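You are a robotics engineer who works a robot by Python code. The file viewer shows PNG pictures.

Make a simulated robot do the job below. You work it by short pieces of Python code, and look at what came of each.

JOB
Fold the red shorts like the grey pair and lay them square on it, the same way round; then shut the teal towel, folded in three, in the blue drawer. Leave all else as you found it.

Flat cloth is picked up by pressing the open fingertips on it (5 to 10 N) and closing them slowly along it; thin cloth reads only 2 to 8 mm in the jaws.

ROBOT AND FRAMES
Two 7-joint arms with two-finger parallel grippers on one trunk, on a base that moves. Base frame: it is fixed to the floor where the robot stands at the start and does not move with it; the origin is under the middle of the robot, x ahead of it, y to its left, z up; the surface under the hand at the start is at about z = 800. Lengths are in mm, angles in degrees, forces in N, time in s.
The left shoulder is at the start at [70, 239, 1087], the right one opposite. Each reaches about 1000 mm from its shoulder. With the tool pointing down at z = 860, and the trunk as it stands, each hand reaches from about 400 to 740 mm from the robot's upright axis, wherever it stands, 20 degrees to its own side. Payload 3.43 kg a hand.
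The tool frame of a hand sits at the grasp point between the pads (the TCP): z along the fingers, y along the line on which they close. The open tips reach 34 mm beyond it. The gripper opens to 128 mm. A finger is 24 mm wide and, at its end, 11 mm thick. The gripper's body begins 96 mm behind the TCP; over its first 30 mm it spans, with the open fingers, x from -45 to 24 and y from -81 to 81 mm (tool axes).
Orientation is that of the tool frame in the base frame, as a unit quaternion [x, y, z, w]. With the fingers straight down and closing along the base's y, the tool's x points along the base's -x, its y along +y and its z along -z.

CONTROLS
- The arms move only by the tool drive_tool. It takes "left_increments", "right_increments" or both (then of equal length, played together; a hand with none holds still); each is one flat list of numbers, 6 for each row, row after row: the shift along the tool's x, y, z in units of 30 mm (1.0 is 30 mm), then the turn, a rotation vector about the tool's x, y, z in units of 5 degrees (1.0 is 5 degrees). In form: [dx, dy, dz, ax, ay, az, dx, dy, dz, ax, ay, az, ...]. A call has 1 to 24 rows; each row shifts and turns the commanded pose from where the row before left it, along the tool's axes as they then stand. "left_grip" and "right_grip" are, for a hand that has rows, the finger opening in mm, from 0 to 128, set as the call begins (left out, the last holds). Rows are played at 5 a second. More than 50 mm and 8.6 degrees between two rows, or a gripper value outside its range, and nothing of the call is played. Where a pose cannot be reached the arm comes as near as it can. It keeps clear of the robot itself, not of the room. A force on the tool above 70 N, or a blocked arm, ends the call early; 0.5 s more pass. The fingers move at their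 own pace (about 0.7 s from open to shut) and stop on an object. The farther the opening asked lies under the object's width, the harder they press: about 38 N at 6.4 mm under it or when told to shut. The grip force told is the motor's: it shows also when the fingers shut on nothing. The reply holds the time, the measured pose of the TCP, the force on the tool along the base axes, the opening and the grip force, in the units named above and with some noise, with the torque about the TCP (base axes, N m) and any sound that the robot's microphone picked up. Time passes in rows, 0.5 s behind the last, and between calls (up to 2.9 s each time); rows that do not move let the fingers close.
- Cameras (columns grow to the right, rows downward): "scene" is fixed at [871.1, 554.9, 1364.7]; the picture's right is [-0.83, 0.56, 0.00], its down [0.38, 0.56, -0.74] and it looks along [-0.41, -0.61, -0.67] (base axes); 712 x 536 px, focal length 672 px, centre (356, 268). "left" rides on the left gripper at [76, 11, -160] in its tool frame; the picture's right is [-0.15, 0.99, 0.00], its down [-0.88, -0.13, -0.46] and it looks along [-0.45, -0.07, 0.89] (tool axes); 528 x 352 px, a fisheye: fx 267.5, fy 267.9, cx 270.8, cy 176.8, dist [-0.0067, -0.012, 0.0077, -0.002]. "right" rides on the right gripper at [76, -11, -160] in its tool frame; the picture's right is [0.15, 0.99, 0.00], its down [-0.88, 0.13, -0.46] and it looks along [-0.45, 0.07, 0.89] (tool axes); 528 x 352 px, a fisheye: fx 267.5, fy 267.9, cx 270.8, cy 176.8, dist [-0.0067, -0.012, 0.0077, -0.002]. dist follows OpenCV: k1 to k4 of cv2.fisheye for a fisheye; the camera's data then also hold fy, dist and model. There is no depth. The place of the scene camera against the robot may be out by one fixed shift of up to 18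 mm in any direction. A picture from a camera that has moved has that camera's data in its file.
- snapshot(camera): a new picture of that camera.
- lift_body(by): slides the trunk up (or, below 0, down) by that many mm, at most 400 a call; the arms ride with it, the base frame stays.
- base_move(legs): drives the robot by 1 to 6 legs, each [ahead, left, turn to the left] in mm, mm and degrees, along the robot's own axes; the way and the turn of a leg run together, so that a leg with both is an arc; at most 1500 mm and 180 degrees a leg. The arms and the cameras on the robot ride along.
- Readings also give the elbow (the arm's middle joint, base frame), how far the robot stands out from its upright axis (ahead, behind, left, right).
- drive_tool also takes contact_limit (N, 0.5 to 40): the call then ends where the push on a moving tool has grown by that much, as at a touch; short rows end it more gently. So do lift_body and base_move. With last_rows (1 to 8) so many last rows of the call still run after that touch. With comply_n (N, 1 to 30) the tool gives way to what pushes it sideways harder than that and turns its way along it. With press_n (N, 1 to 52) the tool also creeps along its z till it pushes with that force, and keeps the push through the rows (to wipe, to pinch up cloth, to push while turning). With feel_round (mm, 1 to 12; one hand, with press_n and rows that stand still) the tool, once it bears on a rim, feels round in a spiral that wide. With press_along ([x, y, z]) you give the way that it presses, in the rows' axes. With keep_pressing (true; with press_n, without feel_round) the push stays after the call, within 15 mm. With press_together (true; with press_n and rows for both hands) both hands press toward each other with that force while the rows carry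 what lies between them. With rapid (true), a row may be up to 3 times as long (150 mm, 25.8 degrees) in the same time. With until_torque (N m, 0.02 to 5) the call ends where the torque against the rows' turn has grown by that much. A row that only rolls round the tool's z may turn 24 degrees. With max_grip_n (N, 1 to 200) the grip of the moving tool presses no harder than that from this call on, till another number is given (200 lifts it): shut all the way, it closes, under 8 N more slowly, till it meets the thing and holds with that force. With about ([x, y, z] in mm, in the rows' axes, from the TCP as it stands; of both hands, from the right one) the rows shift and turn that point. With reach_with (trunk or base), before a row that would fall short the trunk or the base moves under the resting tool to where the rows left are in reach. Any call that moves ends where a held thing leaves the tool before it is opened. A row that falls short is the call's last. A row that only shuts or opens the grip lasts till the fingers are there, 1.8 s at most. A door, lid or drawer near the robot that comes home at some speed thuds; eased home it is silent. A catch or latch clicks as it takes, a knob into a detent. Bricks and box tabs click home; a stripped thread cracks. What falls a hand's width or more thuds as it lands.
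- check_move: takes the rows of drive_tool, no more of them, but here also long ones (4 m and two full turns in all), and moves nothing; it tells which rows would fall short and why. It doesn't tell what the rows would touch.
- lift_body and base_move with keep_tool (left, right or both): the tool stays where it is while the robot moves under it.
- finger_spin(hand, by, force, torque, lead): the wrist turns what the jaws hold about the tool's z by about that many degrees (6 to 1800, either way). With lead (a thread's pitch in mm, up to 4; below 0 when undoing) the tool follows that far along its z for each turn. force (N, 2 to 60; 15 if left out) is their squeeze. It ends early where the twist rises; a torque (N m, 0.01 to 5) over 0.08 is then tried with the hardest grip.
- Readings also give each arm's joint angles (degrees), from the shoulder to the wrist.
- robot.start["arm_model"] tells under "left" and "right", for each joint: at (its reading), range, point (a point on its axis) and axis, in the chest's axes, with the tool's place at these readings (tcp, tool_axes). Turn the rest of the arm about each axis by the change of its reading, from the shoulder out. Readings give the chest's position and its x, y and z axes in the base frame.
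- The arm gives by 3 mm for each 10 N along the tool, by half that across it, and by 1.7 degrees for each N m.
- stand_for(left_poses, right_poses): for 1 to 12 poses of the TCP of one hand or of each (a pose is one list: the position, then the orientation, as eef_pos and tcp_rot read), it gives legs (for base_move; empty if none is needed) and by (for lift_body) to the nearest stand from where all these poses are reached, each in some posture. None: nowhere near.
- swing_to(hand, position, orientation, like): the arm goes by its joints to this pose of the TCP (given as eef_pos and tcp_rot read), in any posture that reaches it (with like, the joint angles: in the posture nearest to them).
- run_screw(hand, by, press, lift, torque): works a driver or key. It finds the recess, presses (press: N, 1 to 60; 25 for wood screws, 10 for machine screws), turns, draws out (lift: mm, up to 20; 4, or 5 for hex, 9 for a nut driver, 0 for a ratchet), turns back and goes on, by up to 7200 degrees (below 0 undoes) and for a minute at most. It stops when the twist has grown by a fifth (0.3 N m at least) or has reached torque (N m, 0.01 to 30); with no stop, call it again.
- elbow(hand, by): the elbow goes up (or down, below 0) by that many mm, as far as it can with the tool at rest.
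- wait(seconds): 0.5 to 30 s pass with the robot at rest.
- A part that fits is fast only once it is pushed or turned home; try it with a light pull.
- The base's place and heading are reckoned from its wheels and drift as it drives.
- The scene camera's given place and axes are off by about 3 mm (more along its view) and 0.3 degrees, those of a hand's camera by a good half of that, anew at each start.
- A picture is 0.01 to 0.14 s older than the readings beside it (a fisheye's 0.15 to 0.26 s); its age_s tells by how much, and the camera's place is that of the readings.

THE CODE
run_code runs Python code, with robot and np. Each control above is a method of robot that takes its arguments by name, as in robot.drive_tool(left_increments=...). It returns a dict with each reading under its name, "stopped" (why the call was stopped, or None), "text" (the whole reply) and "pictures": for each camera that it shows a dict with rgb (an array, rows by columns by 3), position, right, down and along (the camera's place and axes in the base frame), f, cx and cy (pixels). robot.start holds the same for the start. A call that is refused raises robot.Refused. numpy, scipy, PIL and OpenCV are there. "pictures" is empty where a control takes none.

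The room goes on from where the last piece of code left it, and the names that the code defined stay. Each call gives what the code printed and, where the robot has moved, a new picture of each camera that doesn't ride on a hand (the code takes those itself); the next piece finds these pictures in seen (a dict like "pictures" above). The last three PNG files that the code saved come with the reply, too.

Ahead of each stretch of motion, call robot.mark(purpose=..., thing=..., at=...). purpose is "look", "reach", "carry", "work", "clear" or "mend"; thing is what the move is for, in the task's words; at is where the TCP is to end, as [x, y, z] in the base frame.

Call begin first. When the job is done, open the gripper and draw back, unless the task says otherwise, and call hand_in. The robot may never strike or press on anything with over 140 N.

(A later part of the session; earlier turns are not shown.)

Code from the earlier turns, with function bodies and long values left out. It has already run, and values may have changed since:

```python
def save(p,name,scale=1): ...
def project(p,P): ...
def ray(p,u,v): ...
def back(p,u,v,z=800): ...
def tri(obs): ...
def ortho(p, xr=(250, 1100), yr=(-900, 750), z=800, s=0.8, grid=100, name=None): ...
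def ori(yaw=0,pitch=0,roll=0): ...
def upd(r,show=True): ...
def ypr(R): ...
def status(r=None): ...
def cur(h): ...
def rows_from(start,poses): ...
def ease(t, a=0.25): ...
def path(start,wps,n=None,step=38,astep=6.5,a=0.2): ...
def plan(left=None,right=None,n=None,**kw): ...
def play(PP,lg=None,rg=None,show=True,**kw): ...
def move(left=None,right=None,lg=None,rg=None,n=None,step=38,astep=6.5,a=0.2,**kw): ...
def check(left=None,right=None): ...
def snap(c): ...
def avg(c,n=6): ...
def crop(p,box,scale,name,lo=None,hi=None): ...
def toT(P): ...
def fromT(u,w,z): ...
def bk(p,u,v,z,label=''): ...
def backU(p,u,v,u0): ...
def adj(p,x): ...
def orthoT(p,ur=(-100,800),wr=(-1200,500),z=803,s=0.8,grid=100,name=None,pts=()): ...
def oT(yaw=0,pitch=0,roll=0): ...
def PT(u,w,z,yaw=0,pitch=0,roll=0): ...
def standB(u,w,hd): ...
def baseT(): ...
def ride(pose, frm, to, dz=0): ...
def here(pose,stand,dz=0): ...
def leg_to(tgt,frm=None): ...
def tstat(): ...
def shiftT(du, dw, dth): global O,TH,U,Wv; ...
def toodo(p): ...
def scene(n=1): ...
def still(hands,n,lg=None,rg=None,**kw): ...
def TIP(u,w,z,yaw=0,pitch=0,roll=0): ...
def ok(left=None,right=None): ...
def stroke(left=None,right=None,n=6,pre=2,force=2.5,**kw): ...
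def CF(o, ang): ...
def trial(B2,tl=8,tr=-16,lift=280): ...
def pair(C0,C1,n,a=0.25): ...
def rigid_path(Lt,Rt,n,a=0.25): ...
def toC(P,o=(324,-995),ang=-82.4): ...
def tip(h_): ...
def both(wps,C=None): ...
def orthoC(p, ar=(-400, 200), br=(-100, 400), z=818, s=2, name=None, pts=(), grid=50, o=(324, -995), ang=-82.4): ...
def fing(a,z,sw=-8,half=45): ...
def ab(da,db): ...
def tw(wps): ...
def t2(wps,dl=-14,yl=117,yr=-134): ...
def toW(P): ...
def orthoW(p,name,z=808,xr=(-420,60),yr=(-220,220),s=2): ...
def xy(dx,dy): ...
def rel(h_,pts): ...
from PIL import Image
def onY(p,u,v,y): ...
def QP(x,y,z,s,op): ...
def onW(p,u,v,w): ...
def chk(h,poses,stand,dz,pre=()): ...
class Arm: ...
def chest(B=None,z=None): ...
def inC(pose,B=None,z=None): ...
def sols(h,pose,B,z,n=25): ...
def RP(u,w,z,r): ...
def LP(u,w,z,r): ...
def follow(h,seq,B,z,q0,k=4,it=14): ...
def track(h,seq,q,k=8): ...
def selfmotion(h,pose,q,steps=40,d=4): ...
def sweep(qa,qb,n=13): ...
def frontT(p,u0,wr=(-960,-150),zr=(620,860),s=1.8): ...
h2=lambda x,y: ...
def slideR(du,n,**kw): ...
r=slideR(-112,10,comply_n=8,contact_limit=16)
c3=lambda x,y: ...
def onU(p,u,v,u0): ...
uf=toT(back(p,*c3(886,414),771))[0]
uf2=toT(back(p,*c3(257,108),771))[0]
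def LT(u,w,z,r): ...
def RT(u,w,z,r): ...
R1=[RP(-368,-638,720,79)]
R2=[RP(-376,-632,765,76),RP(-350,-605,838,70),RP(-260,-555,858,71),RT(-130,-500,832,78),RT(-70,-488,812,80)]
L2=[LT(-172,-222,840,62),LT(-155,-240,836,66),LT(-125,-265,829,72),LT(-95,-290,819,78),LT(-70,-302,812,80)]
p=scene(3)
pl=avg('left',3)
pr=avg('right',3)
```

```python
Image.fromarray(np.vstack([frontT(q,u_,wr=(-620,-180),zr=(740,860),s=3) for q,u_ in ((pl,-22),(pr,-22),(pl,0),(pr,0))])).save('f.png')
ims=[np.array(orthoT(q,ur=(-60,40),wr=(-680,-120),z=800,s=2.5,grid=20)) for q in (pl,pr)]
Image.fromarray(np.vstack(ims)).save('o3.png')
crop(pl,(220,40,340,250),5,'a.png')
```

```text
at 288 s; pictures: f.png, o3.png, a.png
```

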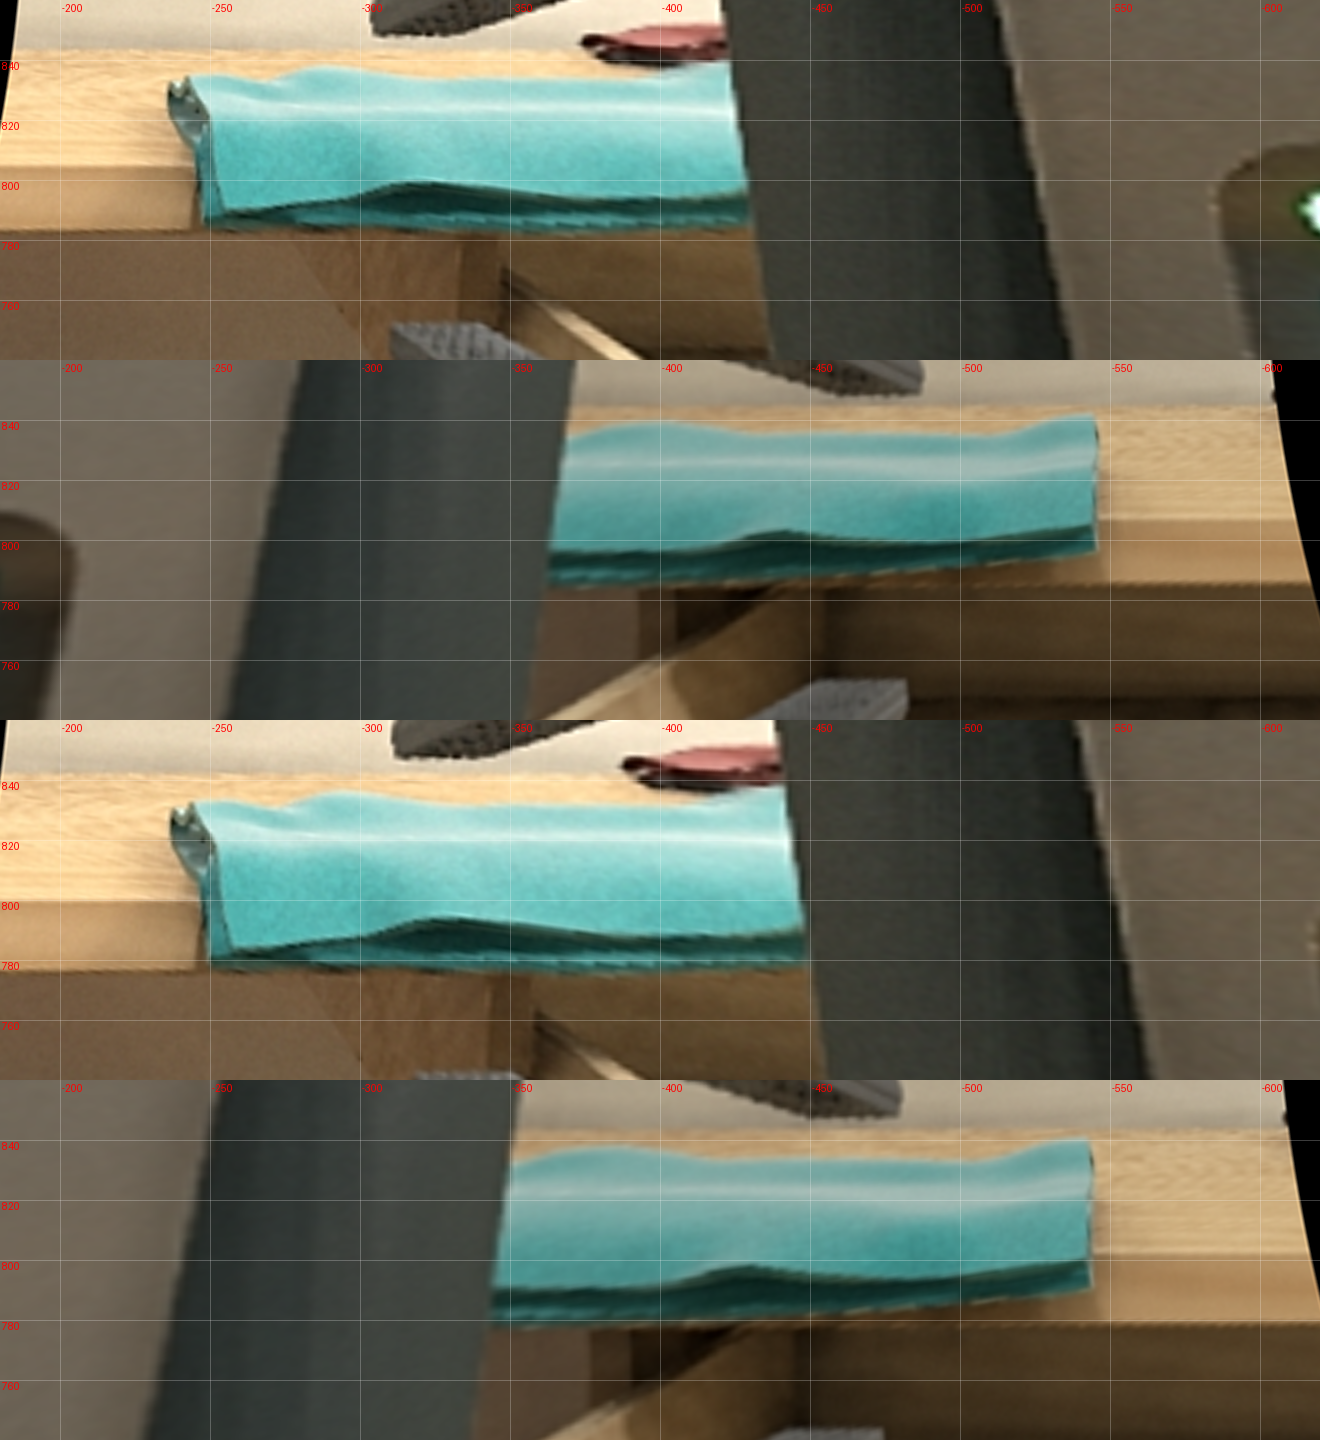

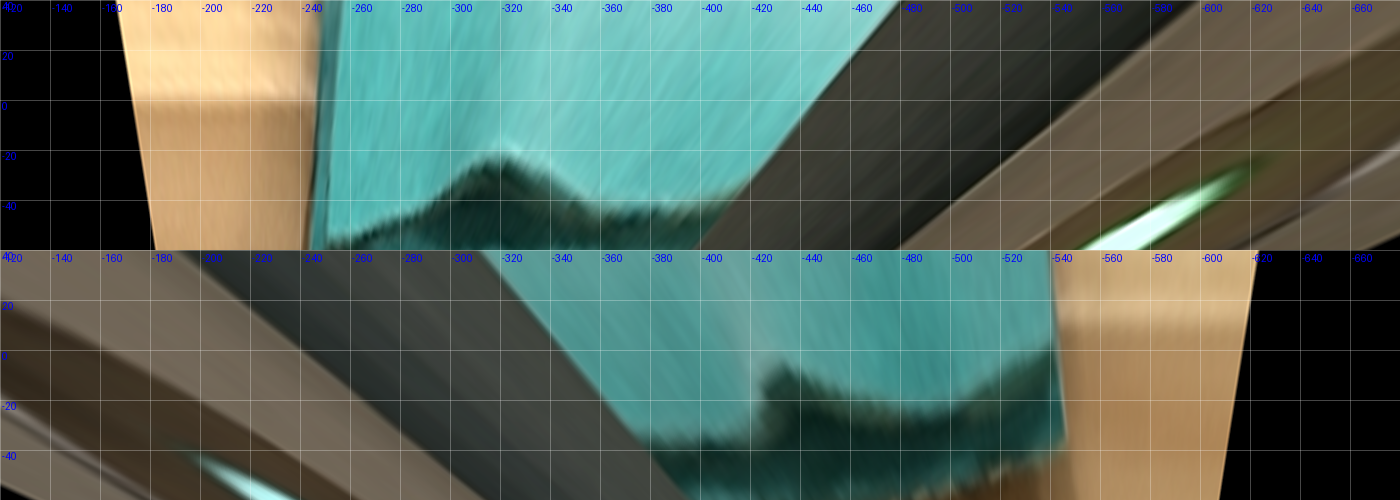

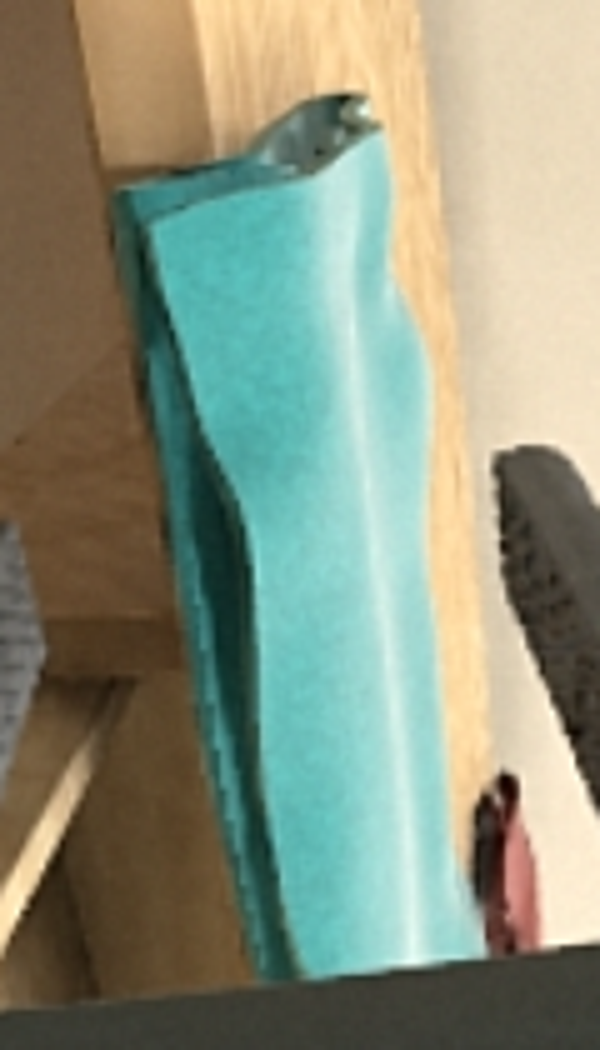

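```python
L=[LT(-40,-302,809,81),LT(-2,-302,808,82)]; R=[RT(-40,-488,813,81),RT(-2,-488,813,82)]
if ok(L,R):
    move(L,R,n=6)
    r=move([LT(-6,-302,825,82)],[RT(-5,-488,827,82)],n=4)
tstat()
p=scene(3); pl=avg('left',3); pr=avg('right',3)
crop(p,(300,100,500,270),5,'s.png')
Image.fromarray(np.hstack([pl['rgb'][20:260,130:410],pr['rgb'][20:260,130:410]])).resize((1680,720),Image.BICUBIC).save('h.png')
```

```text
every row is in reach
t 289.2 stopped None base [-280.6, -301.3, 7.1] chest z 1381.5
  left [343.2 -65.6 812.7] ypr [-81.9   0.1  82.1] F [1.5 0.4 2.1] w 73.3 g 0.1 q [  42   24 -107   77  -47  -75   38]
  right [ 369.2 -248.9  817.7] ypr [ 98.1   0.2 -82.1] F [ 1.6 -1.3 -2.3] w 73.7 g 0.1 q [ 37  12 -96  70 -50 -72  29]
  > left joints allow a turn about the tool's z of: [230.0, -150.0]
  > right joints allow a turn about the tool's z of: [150.0, -230.0]
t 290.3 stopped None base [-280.6, -301.3, 7.1] chest z 1381.3
  left [339.  -65.5 829.4] ypr [-81.9   0.1  82. ] F [1.8 0.  1.6] w 73.5 g 0.1 q [  43   26 -107   81  -46  -77   36]
  right [ 365.6 -250.6  831.6] ypr [ 98.    0.2 -82. ] F [ 1.8 -1.1 -2.4] w 73.7 g 0.1 q [ 37  14 -96  74 -50 -73  26]
  > left joints allow a turn about the tool's z of: [230.0, -150.0]
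  > right joints allow a turn about the tool's z of: [160.0, -230.0]
base T [-686.2 -448.    -1. ]
  left T [ -39.6 -301.8  829.4] ypr [-90.    0.1  82. ] elbow [-344.8  -54.8 1084. ]
  right T [ -39.3 -488.8  831.6] ypr [ 89.9   0.2 -82. ] elbow [-373.7 -761.8 1041. ]
at 290 s; pictures: scene, s.png, h.png
```

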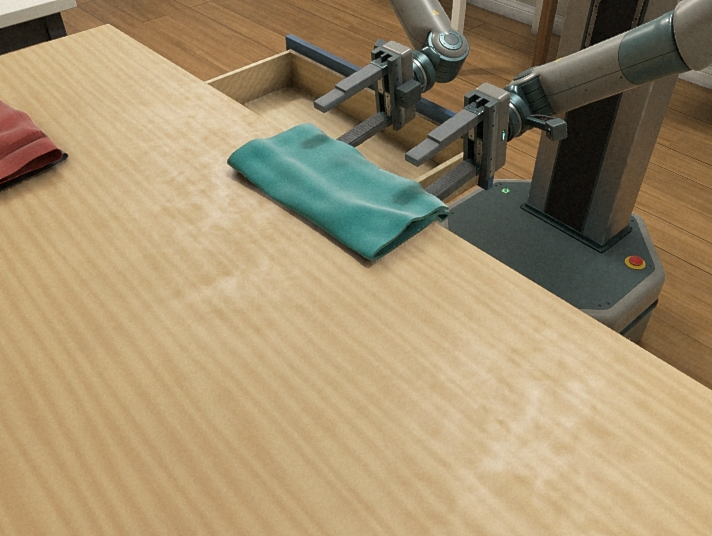

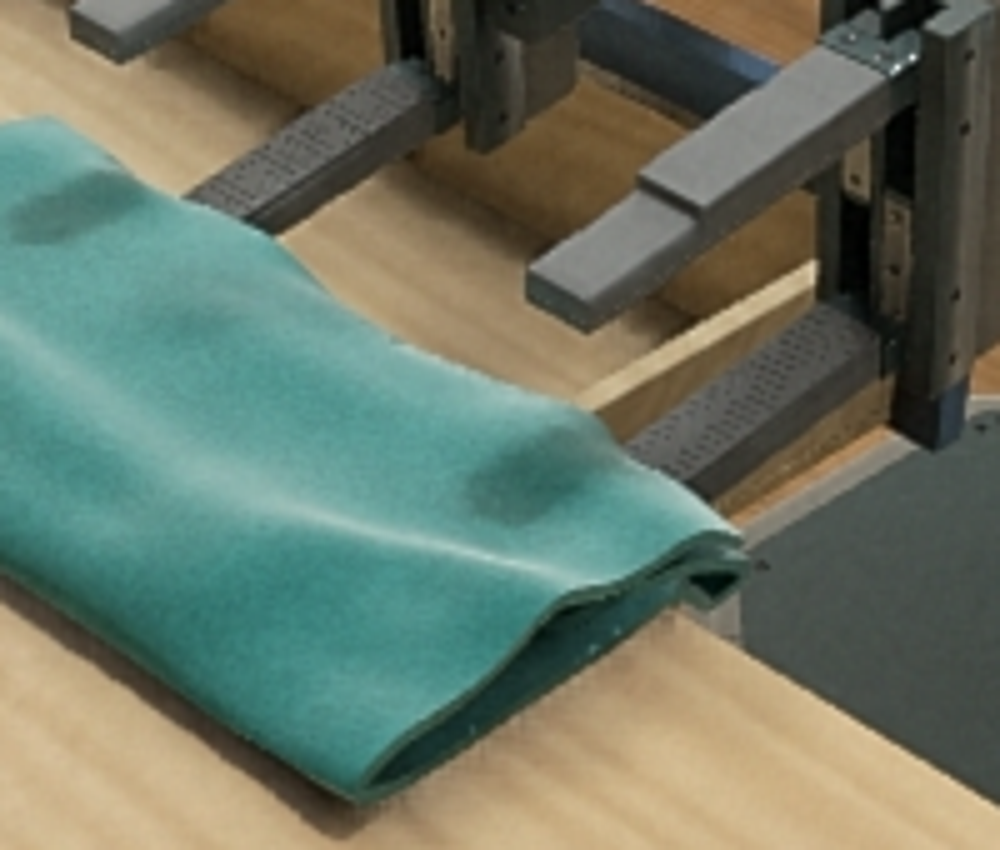

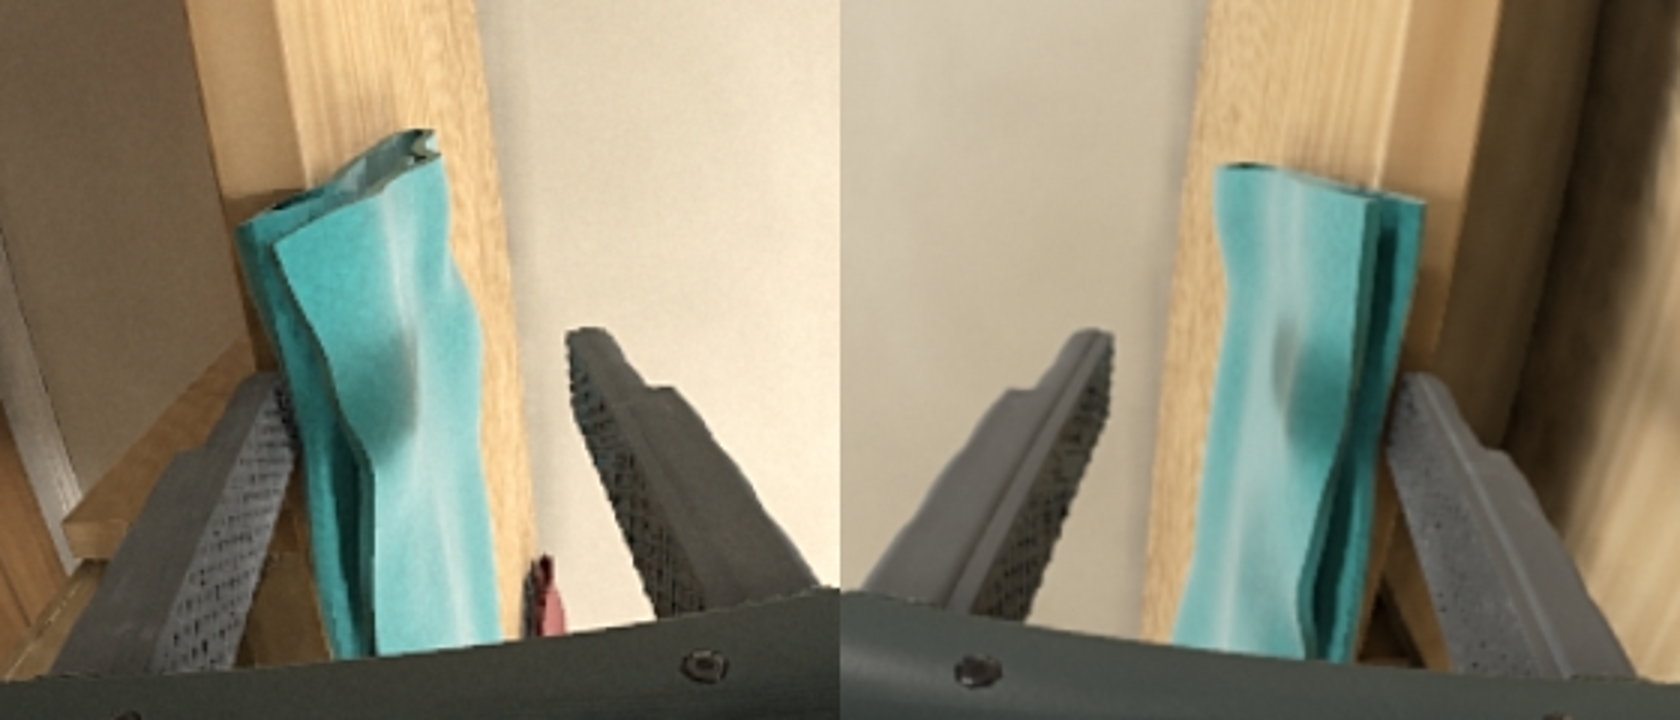

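```python
r=move([LT(-6,-302,813,82)],[RT(-4,-488,813,82)],n=4,lg=0,rg=0,max_grip_n=200)
p=scene(3); pl=avg('left',3); pr=avg('right',3)
crop(p,(220,90,500,270),4,'s.png')
Image.fromarray(np.hstack([pl['rgb'][20:260,130:410],pr['rgb'][20:260,130:410]])).resize((1680,720),Image.BICUBIC).save('h.png')
```

```text
t 291.6 stopped None base [-280.6, -301.3, 7.1] chest z 1381.5
  left [338.8 -66.2 818.7] ypr [-81.9   0.1  81.8] F [1.3 0.2 2.8] w 6.7 g 38.4 q [  42   25 -107   79  -46  -76   37]
  right [ 367.9 -249.5  817.8] ypr [ 98.1  -0.1 -82.4] F [ 1.7 -1.2 -2. ] w 6.5 g 37.9 q [ 37  12 -97  70 -50 -72  29]
  > left joints allow a turn about the tool's z of: [230.0, -150.0]
  > right joints allow a turn about the tool's z of: [150.0, -230.0]
at 292 s; pictures: scene, s.png, h.png
```

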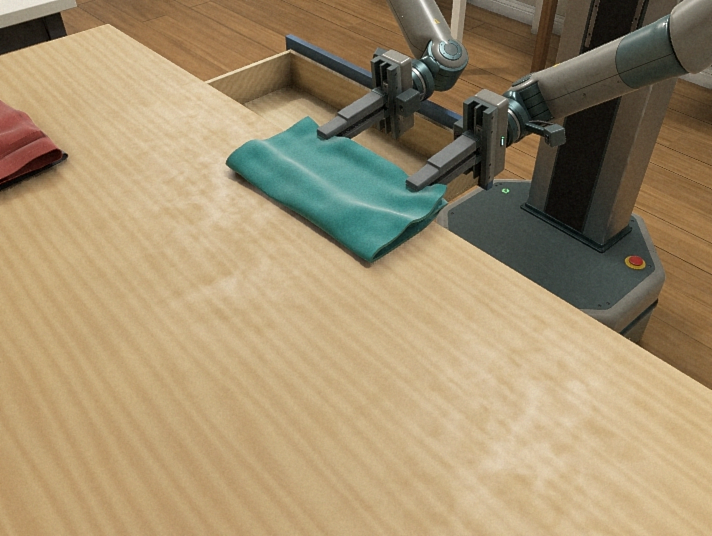

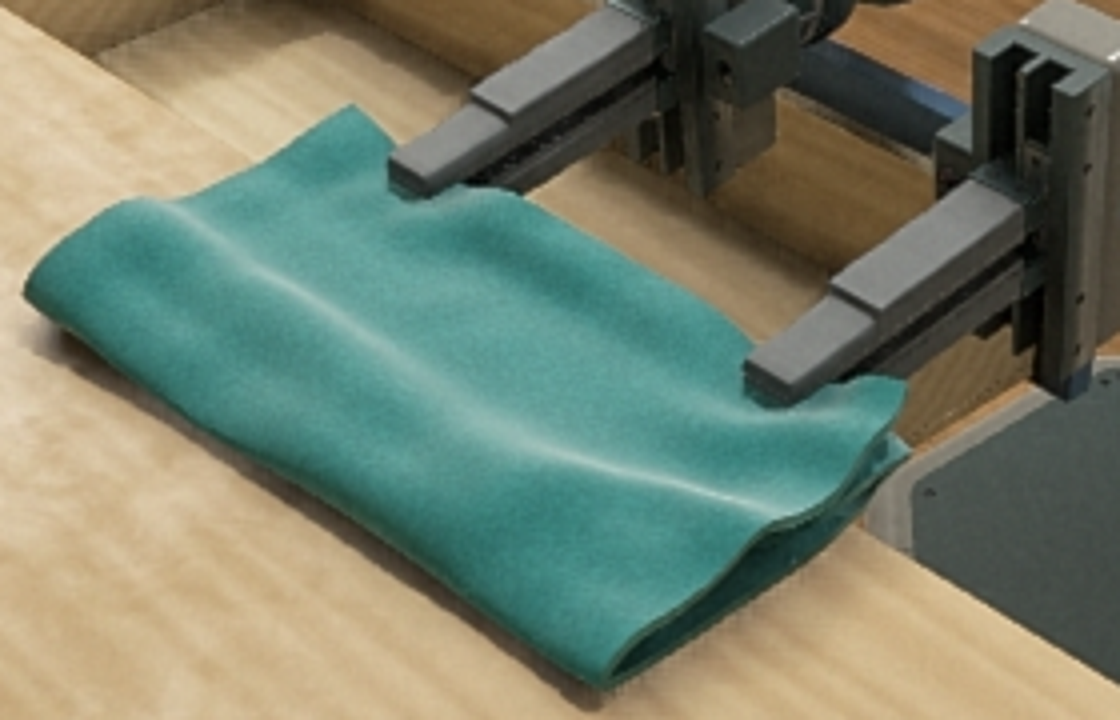

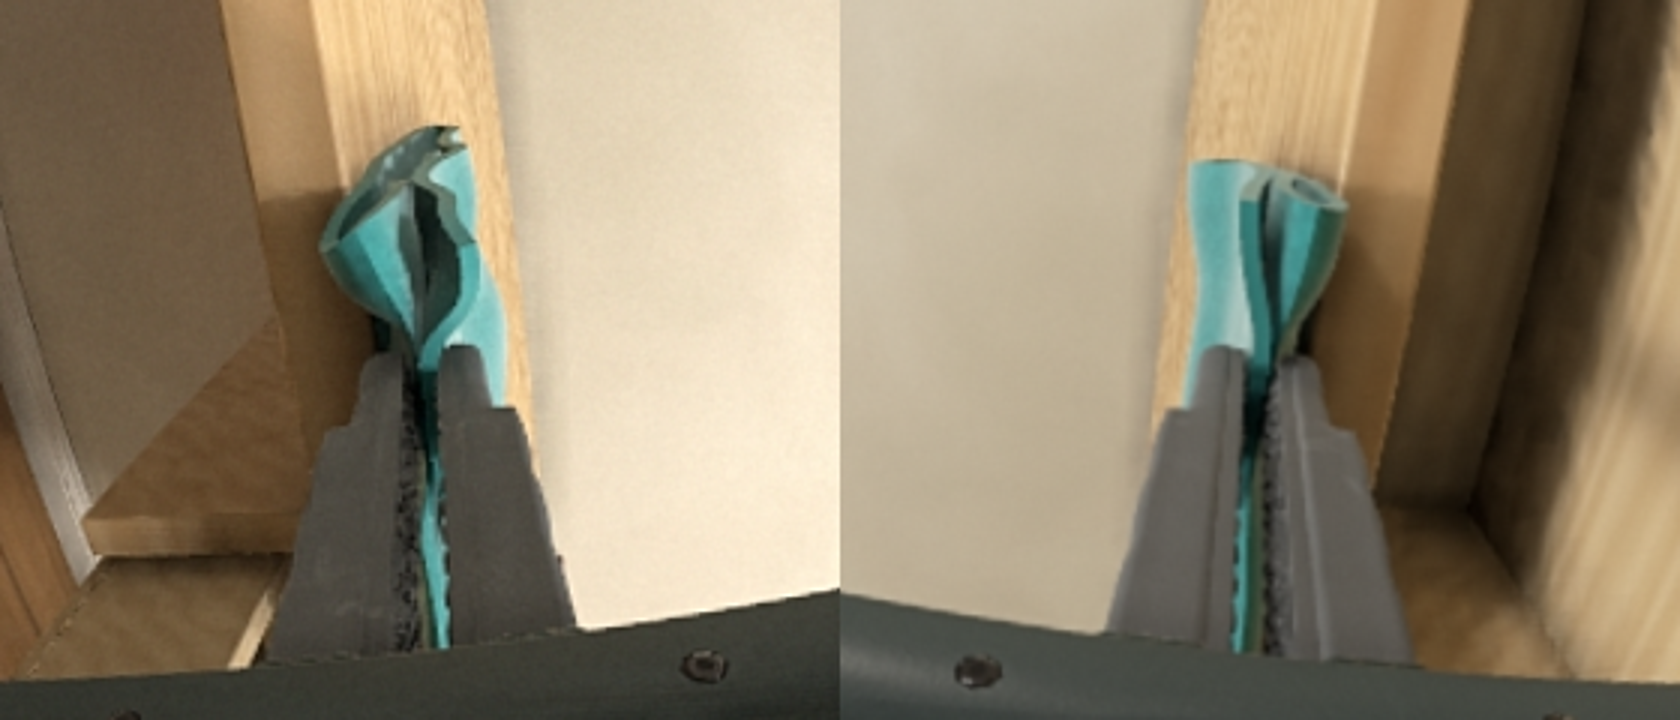

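```python
robot.mark(purpose='carry',thing='teal towel into the blue drawer',at=[float(x) for x in LT(-170,-542,705,22)[0]])
pts=[(2,-4,865,66),(14,-20,925,48),(5,-90,965,34),(-35,-190,955,27),(-42,-236,905,24),(-36,-240,852,23)]
L=[LT(u-1,-302+dw,z,r) for u,dw,z,r in pts]; R=[RT(u+1,-488+dw,z,r) for u,dw,z,r in pts]
end=[(-70,-240,780,22),(-170,-240,705,22)]
if ok(L+[LT(u,-302+dw,z,r) for u,dw,z,r in end],R+[RT(u,-488+dw,z,r) for u,dw,z,r in end]):
    move(L,R,n=22); tstat()
p=scene(3); pl=avg('left',3); pr=avg('right',3)
crop(p,(180,0,520,220),3,'s.png')
Image.fromarray(np.hstack([pl['rgb'],pr['rgb']])).resize((1584,528),Image.BICUBIC).save('h.png')
```

```text
every row is in reach
t 297.0 stopped None base [-280.6, -301.3, 7.1] chest z 1380.8
  left [ 361.4 -305.   882. ] ypr [-81.9  -0.3  23.1] F [-0.1  0.   1.5] w 6.5 g 38.0 q [ 64   3 -97  78  42 -75  -4]
  right [ 389.7 -488.4  884.9] ypr [ 98.2  -0.4 -22.8] F [-0.3 -0.5 -0.5] w 6.3 g 37.6 q [ 53  45 -80  98  42 -66 -30]
  > left joints allow a turn about the tool's z of: [190.0, -210.0]
  > right joints allow a turn about the tool's z of: [280.0, -180.0]
base T [-686.2 -448.    -1. ]
  left T [ -51.2 -542.1  882. ] ypr [-90.   -0.3  23.1] elbow [-231.8 -225.5 1188. ]
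  right T [ -49.  -727.6  884.9] ypr [ 90.1  -0.4 -22.8] elbow [-363.7 -968.3 1190. ]
at 297 s; pictures: scene, s.png, h.png
```

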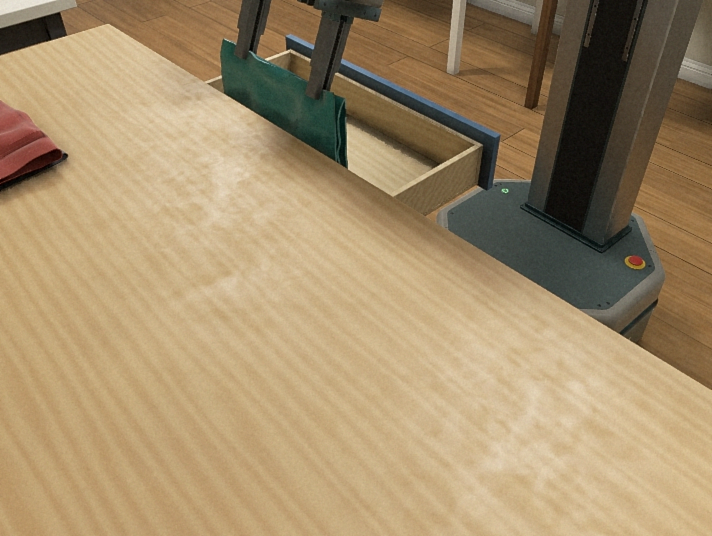

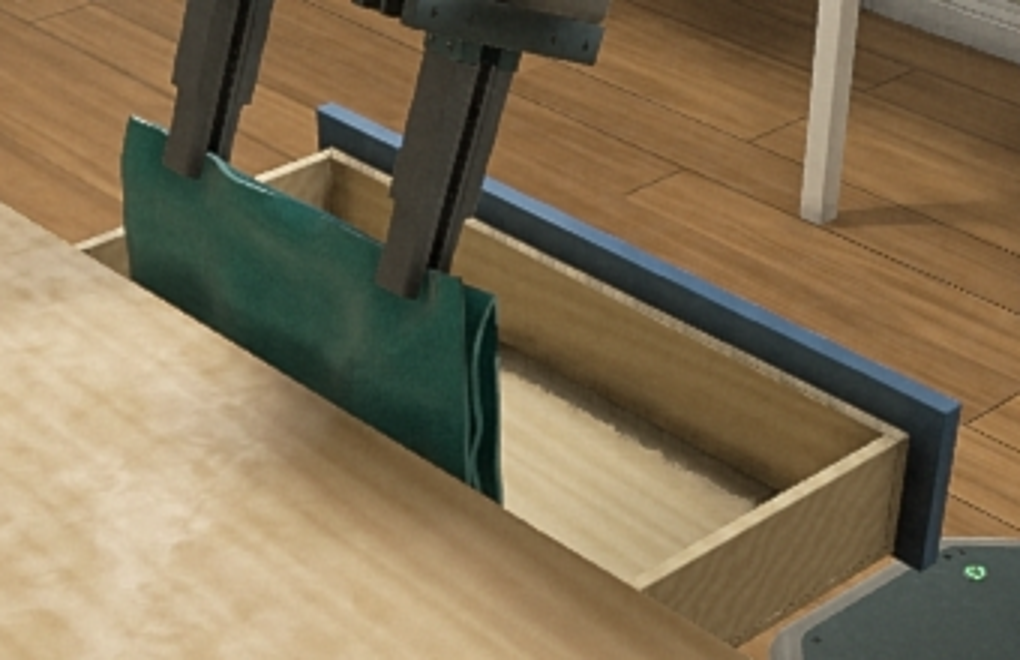

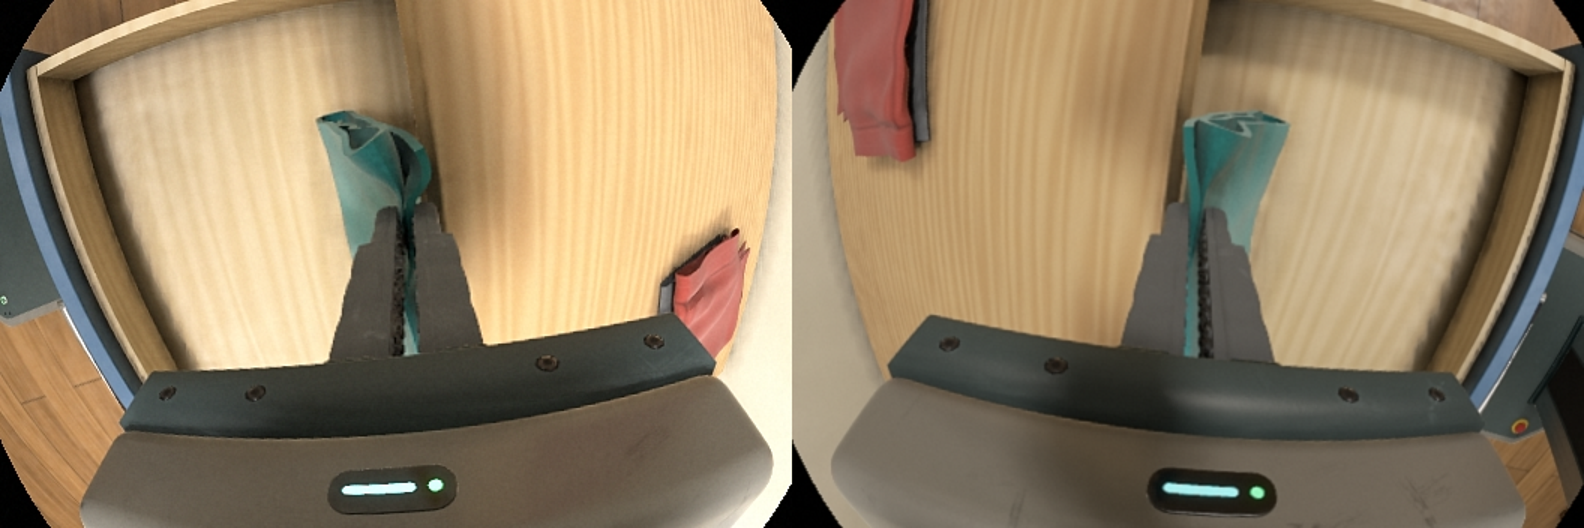

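```python
for q,pts_ in ((pl,((38,78),(75,81))),(pr,((1561-792,73),(1528-792,77)))):
    for x,y in pts_: print(onU(q,x/1.5-.17,y/1.5-.17,-266))
print('panel top',toT(back(pl,22/1.5,150/1.5,771)).round(),toT(back(pl,10/1.5,150/1.5,771)).round())
ims=[np.array(orthoT(q,ur=(-340,40),wr=(-930,-340),z=745,s=1.3,grid=50)) for q in (pl,pr)]
Image.fromarray(np.hstack(ims)).save('o3.png')
```

```text
[-266. -380.  715.]
[-266. -378.  631.]
[-266. -897.  701.]
[-266. -898.  622.]
panel top [-263. -436.  771.] [-273. -432.  771.]
at 297 s; pictures: o3.png
```

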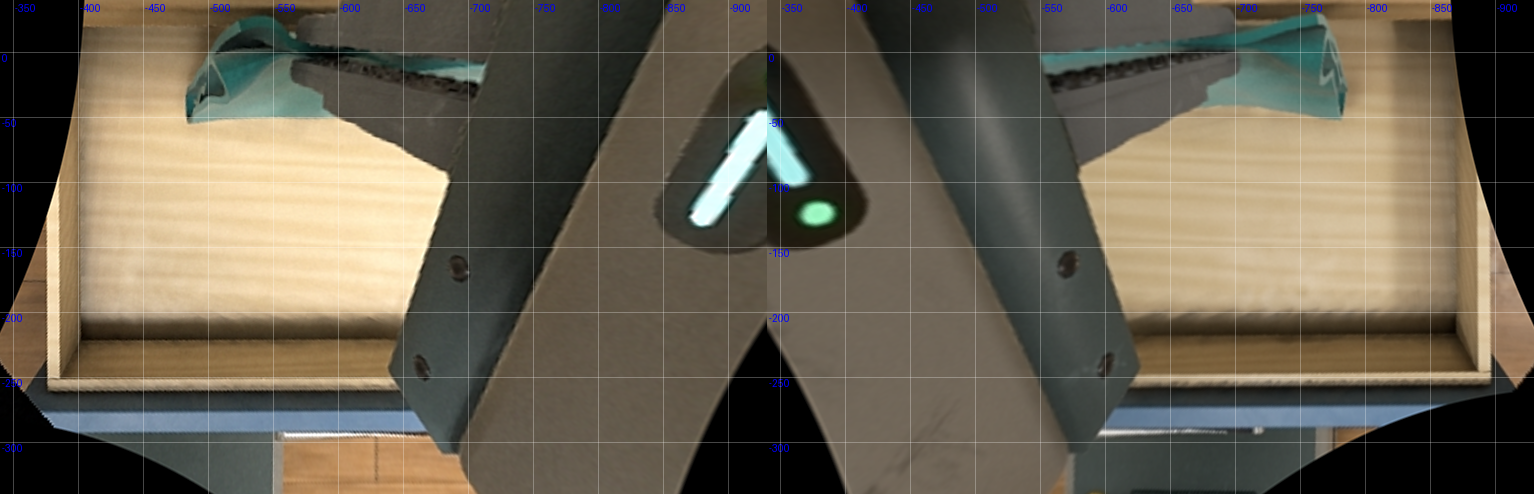

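```python
pts=[(-44,812,23),(-75,778,23),(-112,745,23),(-143,719,23),(-166,704,23)]
L=[LT(u-1,-542,z,r) for u,z,r in pts]; R=[RT(u+1,-728,z,r) for u,z,r in pts]
if ok(L,R): move(L,R,n=14); tstat()
p=scene(3); pl=avg('left',3); pr=avg('right',3)
crop(p,(180,0,520,220),3,'s.png')
Image.fromarray(np.hstack([pl['rgb'],pr['rgb']])).resize((1584,528),Image.BICUBIC).save('h.png')
```

```text
every row is in reach
t 300.5 stopped None base [-280.6, -301.3, 7.1] chest z 1381.5
  left [ 233.2 -322.5  735.1] ypr [-81.9   0.2  23.2] F [ 0.3 -0.2  1.8] w 6.3 g 38.5 q [  48    2 -105   78   25  -71    9]
  right [ 261.2 -505.5  736.4] ypr [ 97.7   0.2 -22.8] F [ 0.2 -1.2 -0.9] w 6.3 g 37.9 q [ 35  45 -83  98  20 -56 -18]
  > left joints allow a turn about the tool's z of: [210.0, -170.0]
  > right joints allow a turn about the tool's z of: [280.0, -210.0]
base T [-686.2 -448.    -1. ]
  left T [-180.6 -541.3  735.1] ypr [-90.    0.2  23.2] elbow [-301.2 -230.7 1090. ]
  right T [-178.6 -726.5  736.4] ypr [ 89.6   0.2 -22.8] elbow [-440.8 -970.5 1118. ]
at 301 s; pictures: scene, s.png, h.png
```

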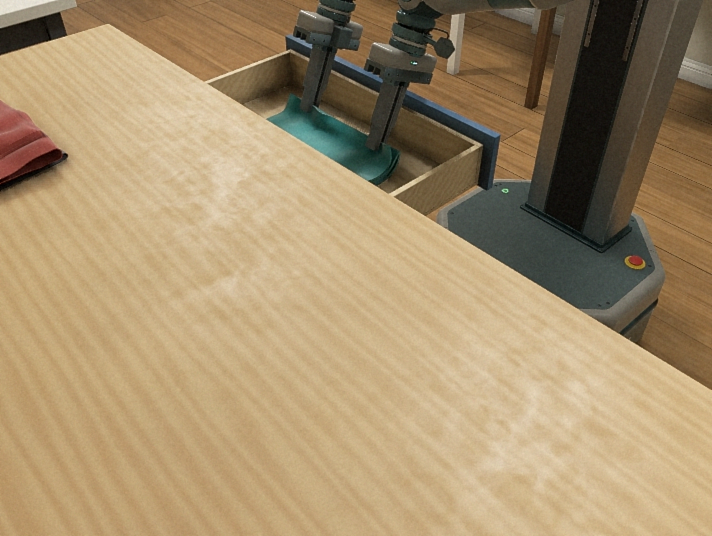

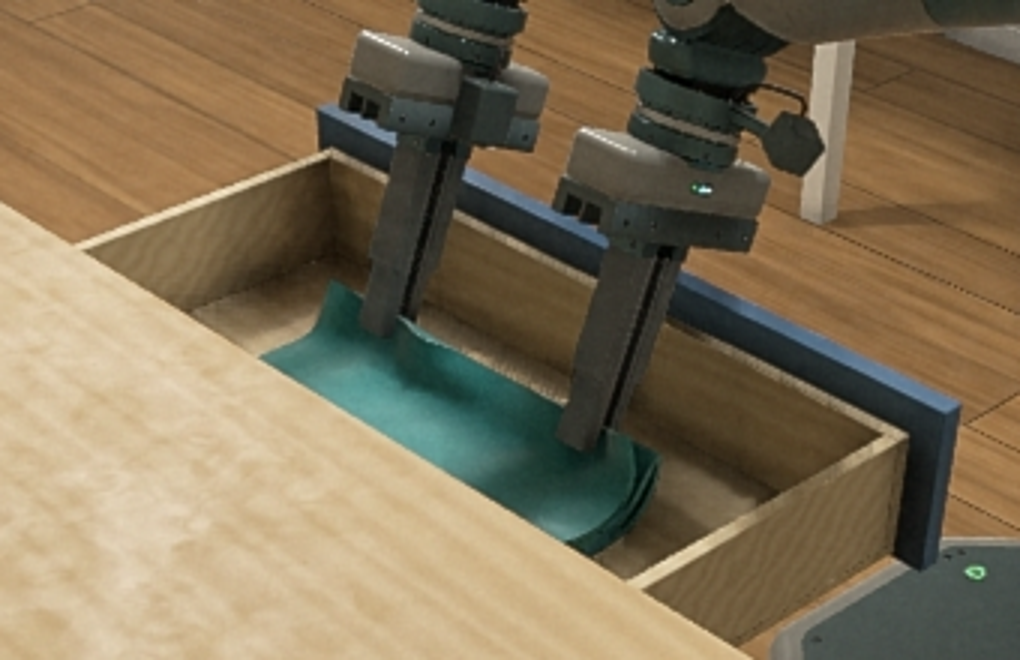

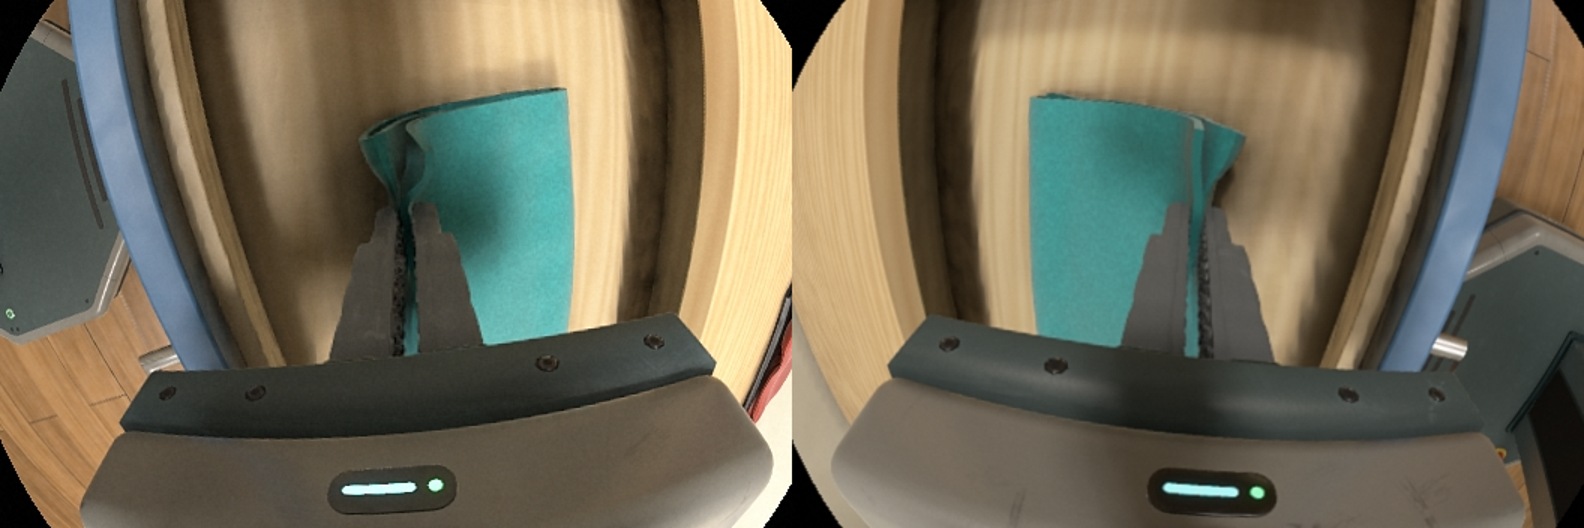

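```python
robot.mark(purpose='clear',thing='teal towel in the drawer',at=[float(x) for x in LT(-180,-542,750,15)[0]])
L=[LT(-170,-542,708,22),LT(-180,-542,728,19),LT(-184,-542,752,15)]; R=[RT(-168,-728,708,22),RT(-178,-728,728,19),RT(-182,-728,752,15)]
move(L,R,n=6,lg=46,rg=46); tstat()
p=scene(3); pl=avg('left',3); pr=avg('right',3)
crop(p,(220,40,480,220),4,'s.png')
Image.fromarray(np.hstack([pl['rgb'],pr['rgb']])).resize((1584,528),Image.BICUBIC).save('h.png')
ims=[np.array(orthoT(q,ur=(-280,20),wr=(-840,-440),z=688,s=1.9,grid=50)) for q in (pl,pr)]
Image.fromarray(np.hstack(ims)).save('o3.png')
```

```text
t 302.2 stopped None base [-280.6, -301.3, 7.1] chest z 1381.7
  left [ 221.8 -325.7  785. ] ypr [-81.9  -0.1  14.7] F [-0.6  0.   0.4] w 46.4 g 0.1 q [  53    3 -101   84   38  -76    4]
  right [ 248.5 -509.3  784.1] ypr [ 98.3   0.1 -15.1] F [-0.4 -0.5 -1. ] w 46.2 g 0.1 q [ 40  48 -83 105  34 -64 -23]
  > left joints allow a turn about the tool's z of: [200.0, -180.0]
  > right joints allow a turn about the tool's z of: [280.0, -190.0]
base T [-686.2 -448.    -1. ]
  left T [-192.3 -542.9  785. ] ypr [-90.   -0.1  14.7] elbow [-278.4 -219.8 1116. ]
  right T [-191.7 -728.4  784.1] ypr [ 90.2   0.1 -15.1] elbow [-427.1 -987.6 1148. ]
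at 302 s; pictures: scene, s.png, h.png, o3.png
```

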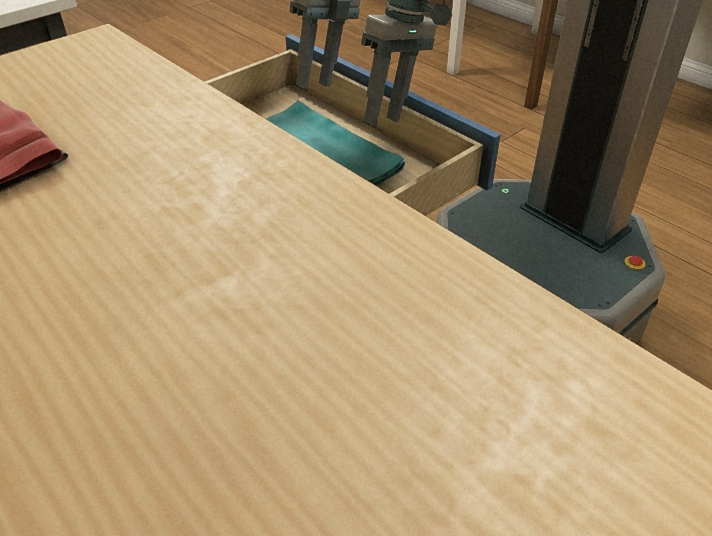

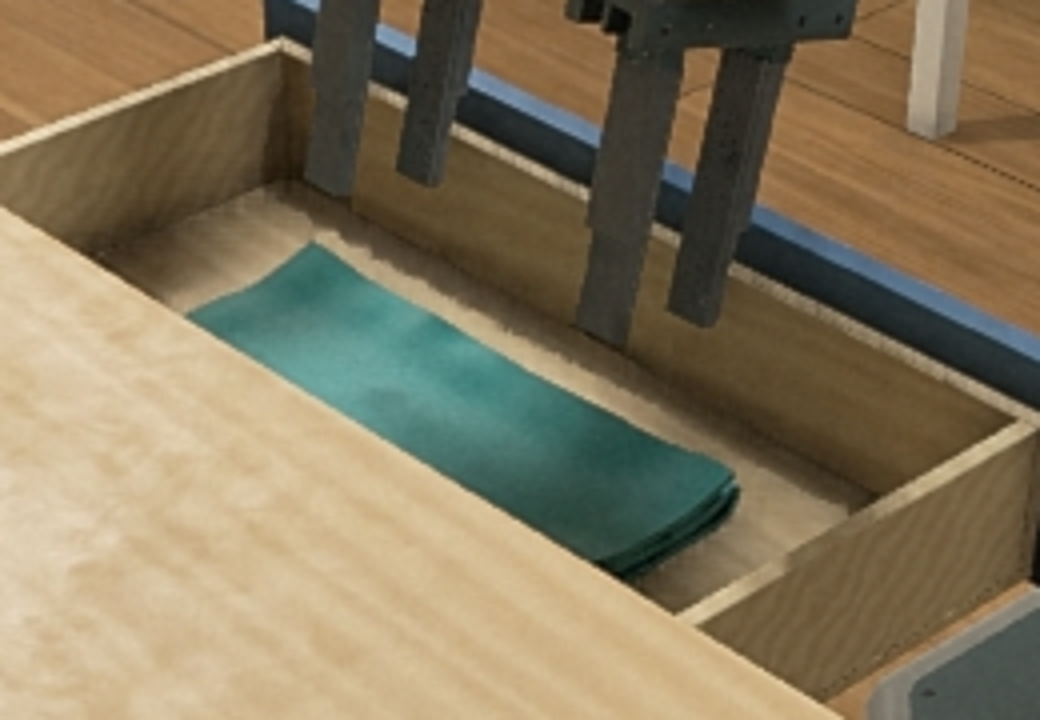

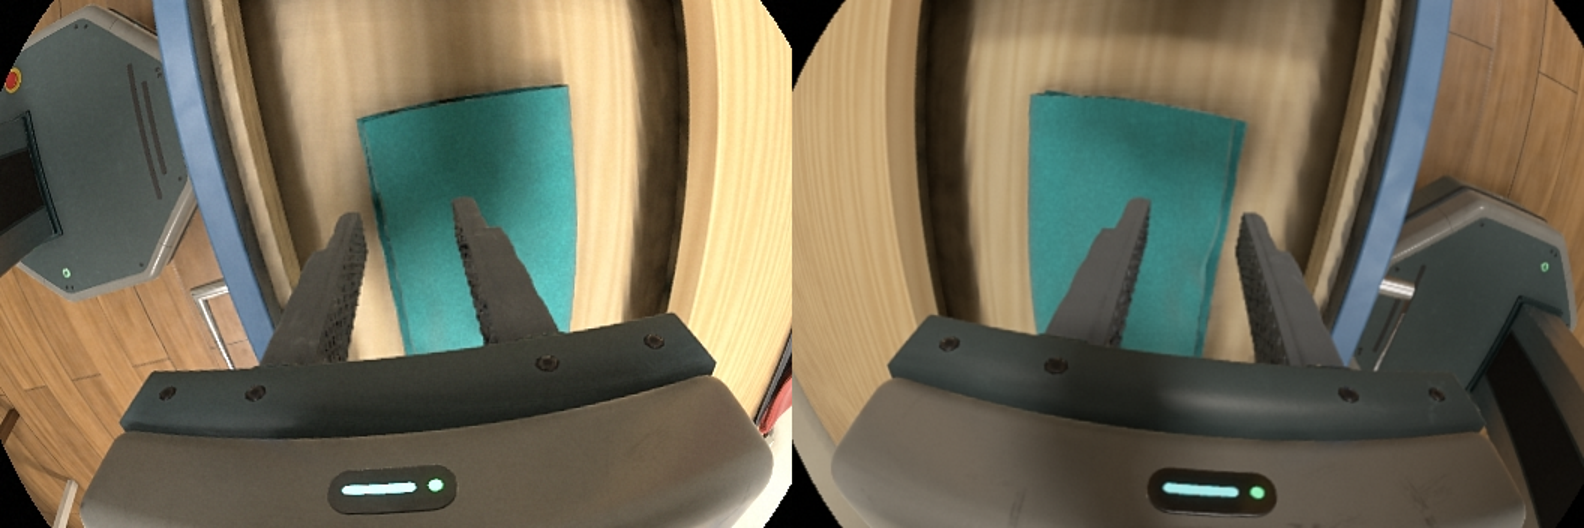

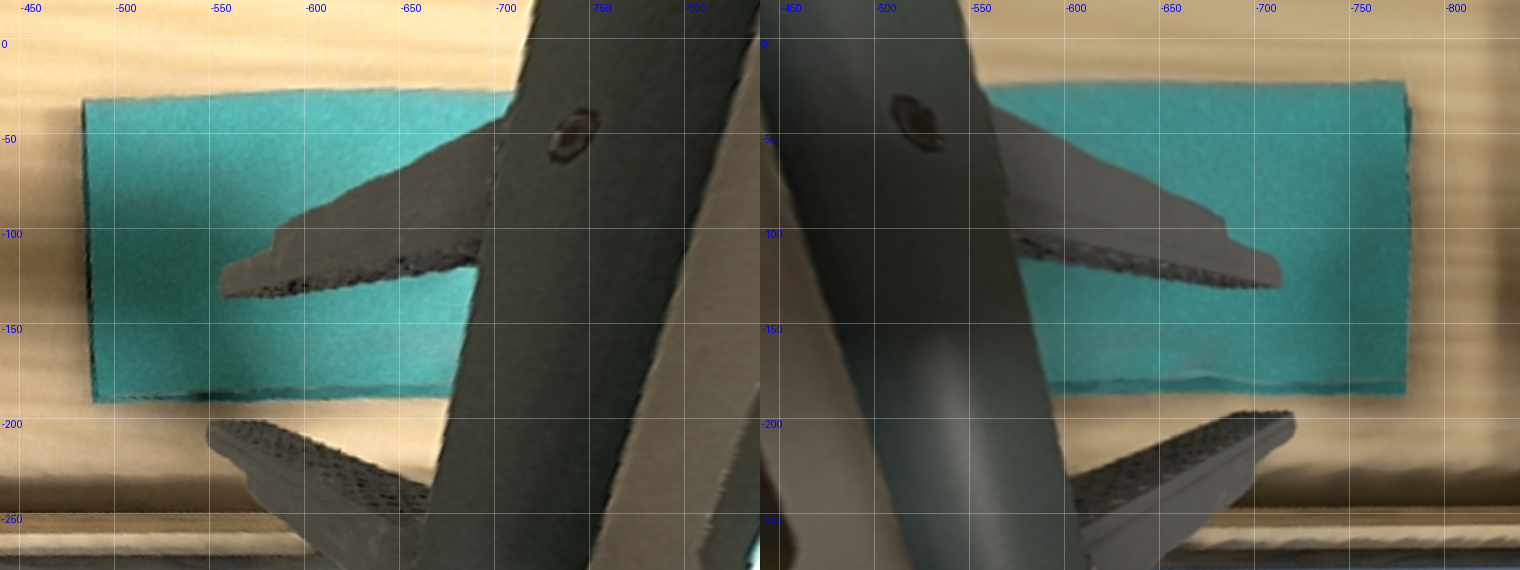

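```python
R=[RT(-190,-724,800,20),RT(-250,-700,822,36),RT(-312,-665,805,54),RT(-318,-642,768,63),RT(-296,-636,748,65)]
L=[LT(-188,-535,800,15),LT(-200,-490,845,16),LT(-215,-420,875,17),LT(-228,-350,892,18),LT(-235,-290,900,18)]
robot.mark(purpose='reach',thing='blue drawer, front',at=[float(x) for x in R[-1][0]])
if ok(L+[L[-1]],R+[RT(-5,-636,748,65)]):
    move(L,R,lg=70,rg=0,step=32); tstat()
p=scene(3); pl=avg('left',3); pr=avg('right',3)
crop(p,(200,0,560,240),3,'s.png')
Image.fromarray(np.hstack([pl['rgb'],pr['rgb']])).resize((1584,528),Image.BICUBIC).save('h.png')
```

```text
every row is in reach
t 305.7 stopped None base [-280.6, -301.3, 7.1] chest z 1381.9
  left [133.4 -81.2 931.8] ypr [-82.1  -0.2  17.9] F [-0.2  0.   1.3] w 70.3 g 0.1 q [  62   41 -101  132   36  -86    8]
  right [ 102.  -435.7  763.1] ypr [ 97.9  -0.1 -64.9] F [ 0.5 -1.2 -2. ] w 0.0 g 26.5 q [ 10  38 -91 104 -58 -77  21]
  > left joints allow a turn about the tool's z of: [210.0, -260.0]
  > right joints allow a turn about the tool's z of: [160.0, -220.0]
base T [-686.2 -448.    -1. ]
  left T [-245.4 -288.4  931.8] ypr [-90.2  -0.2  17.9] elbow [-310.4   45.3 1214. ]
  right T [-326.4 -634.9  763.1] ypr [ 89.8  -0.1 -64.9] elbow [-570.  -926.8 1031. ]
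at 306 s; pictures: scene, s.png, h.png
```

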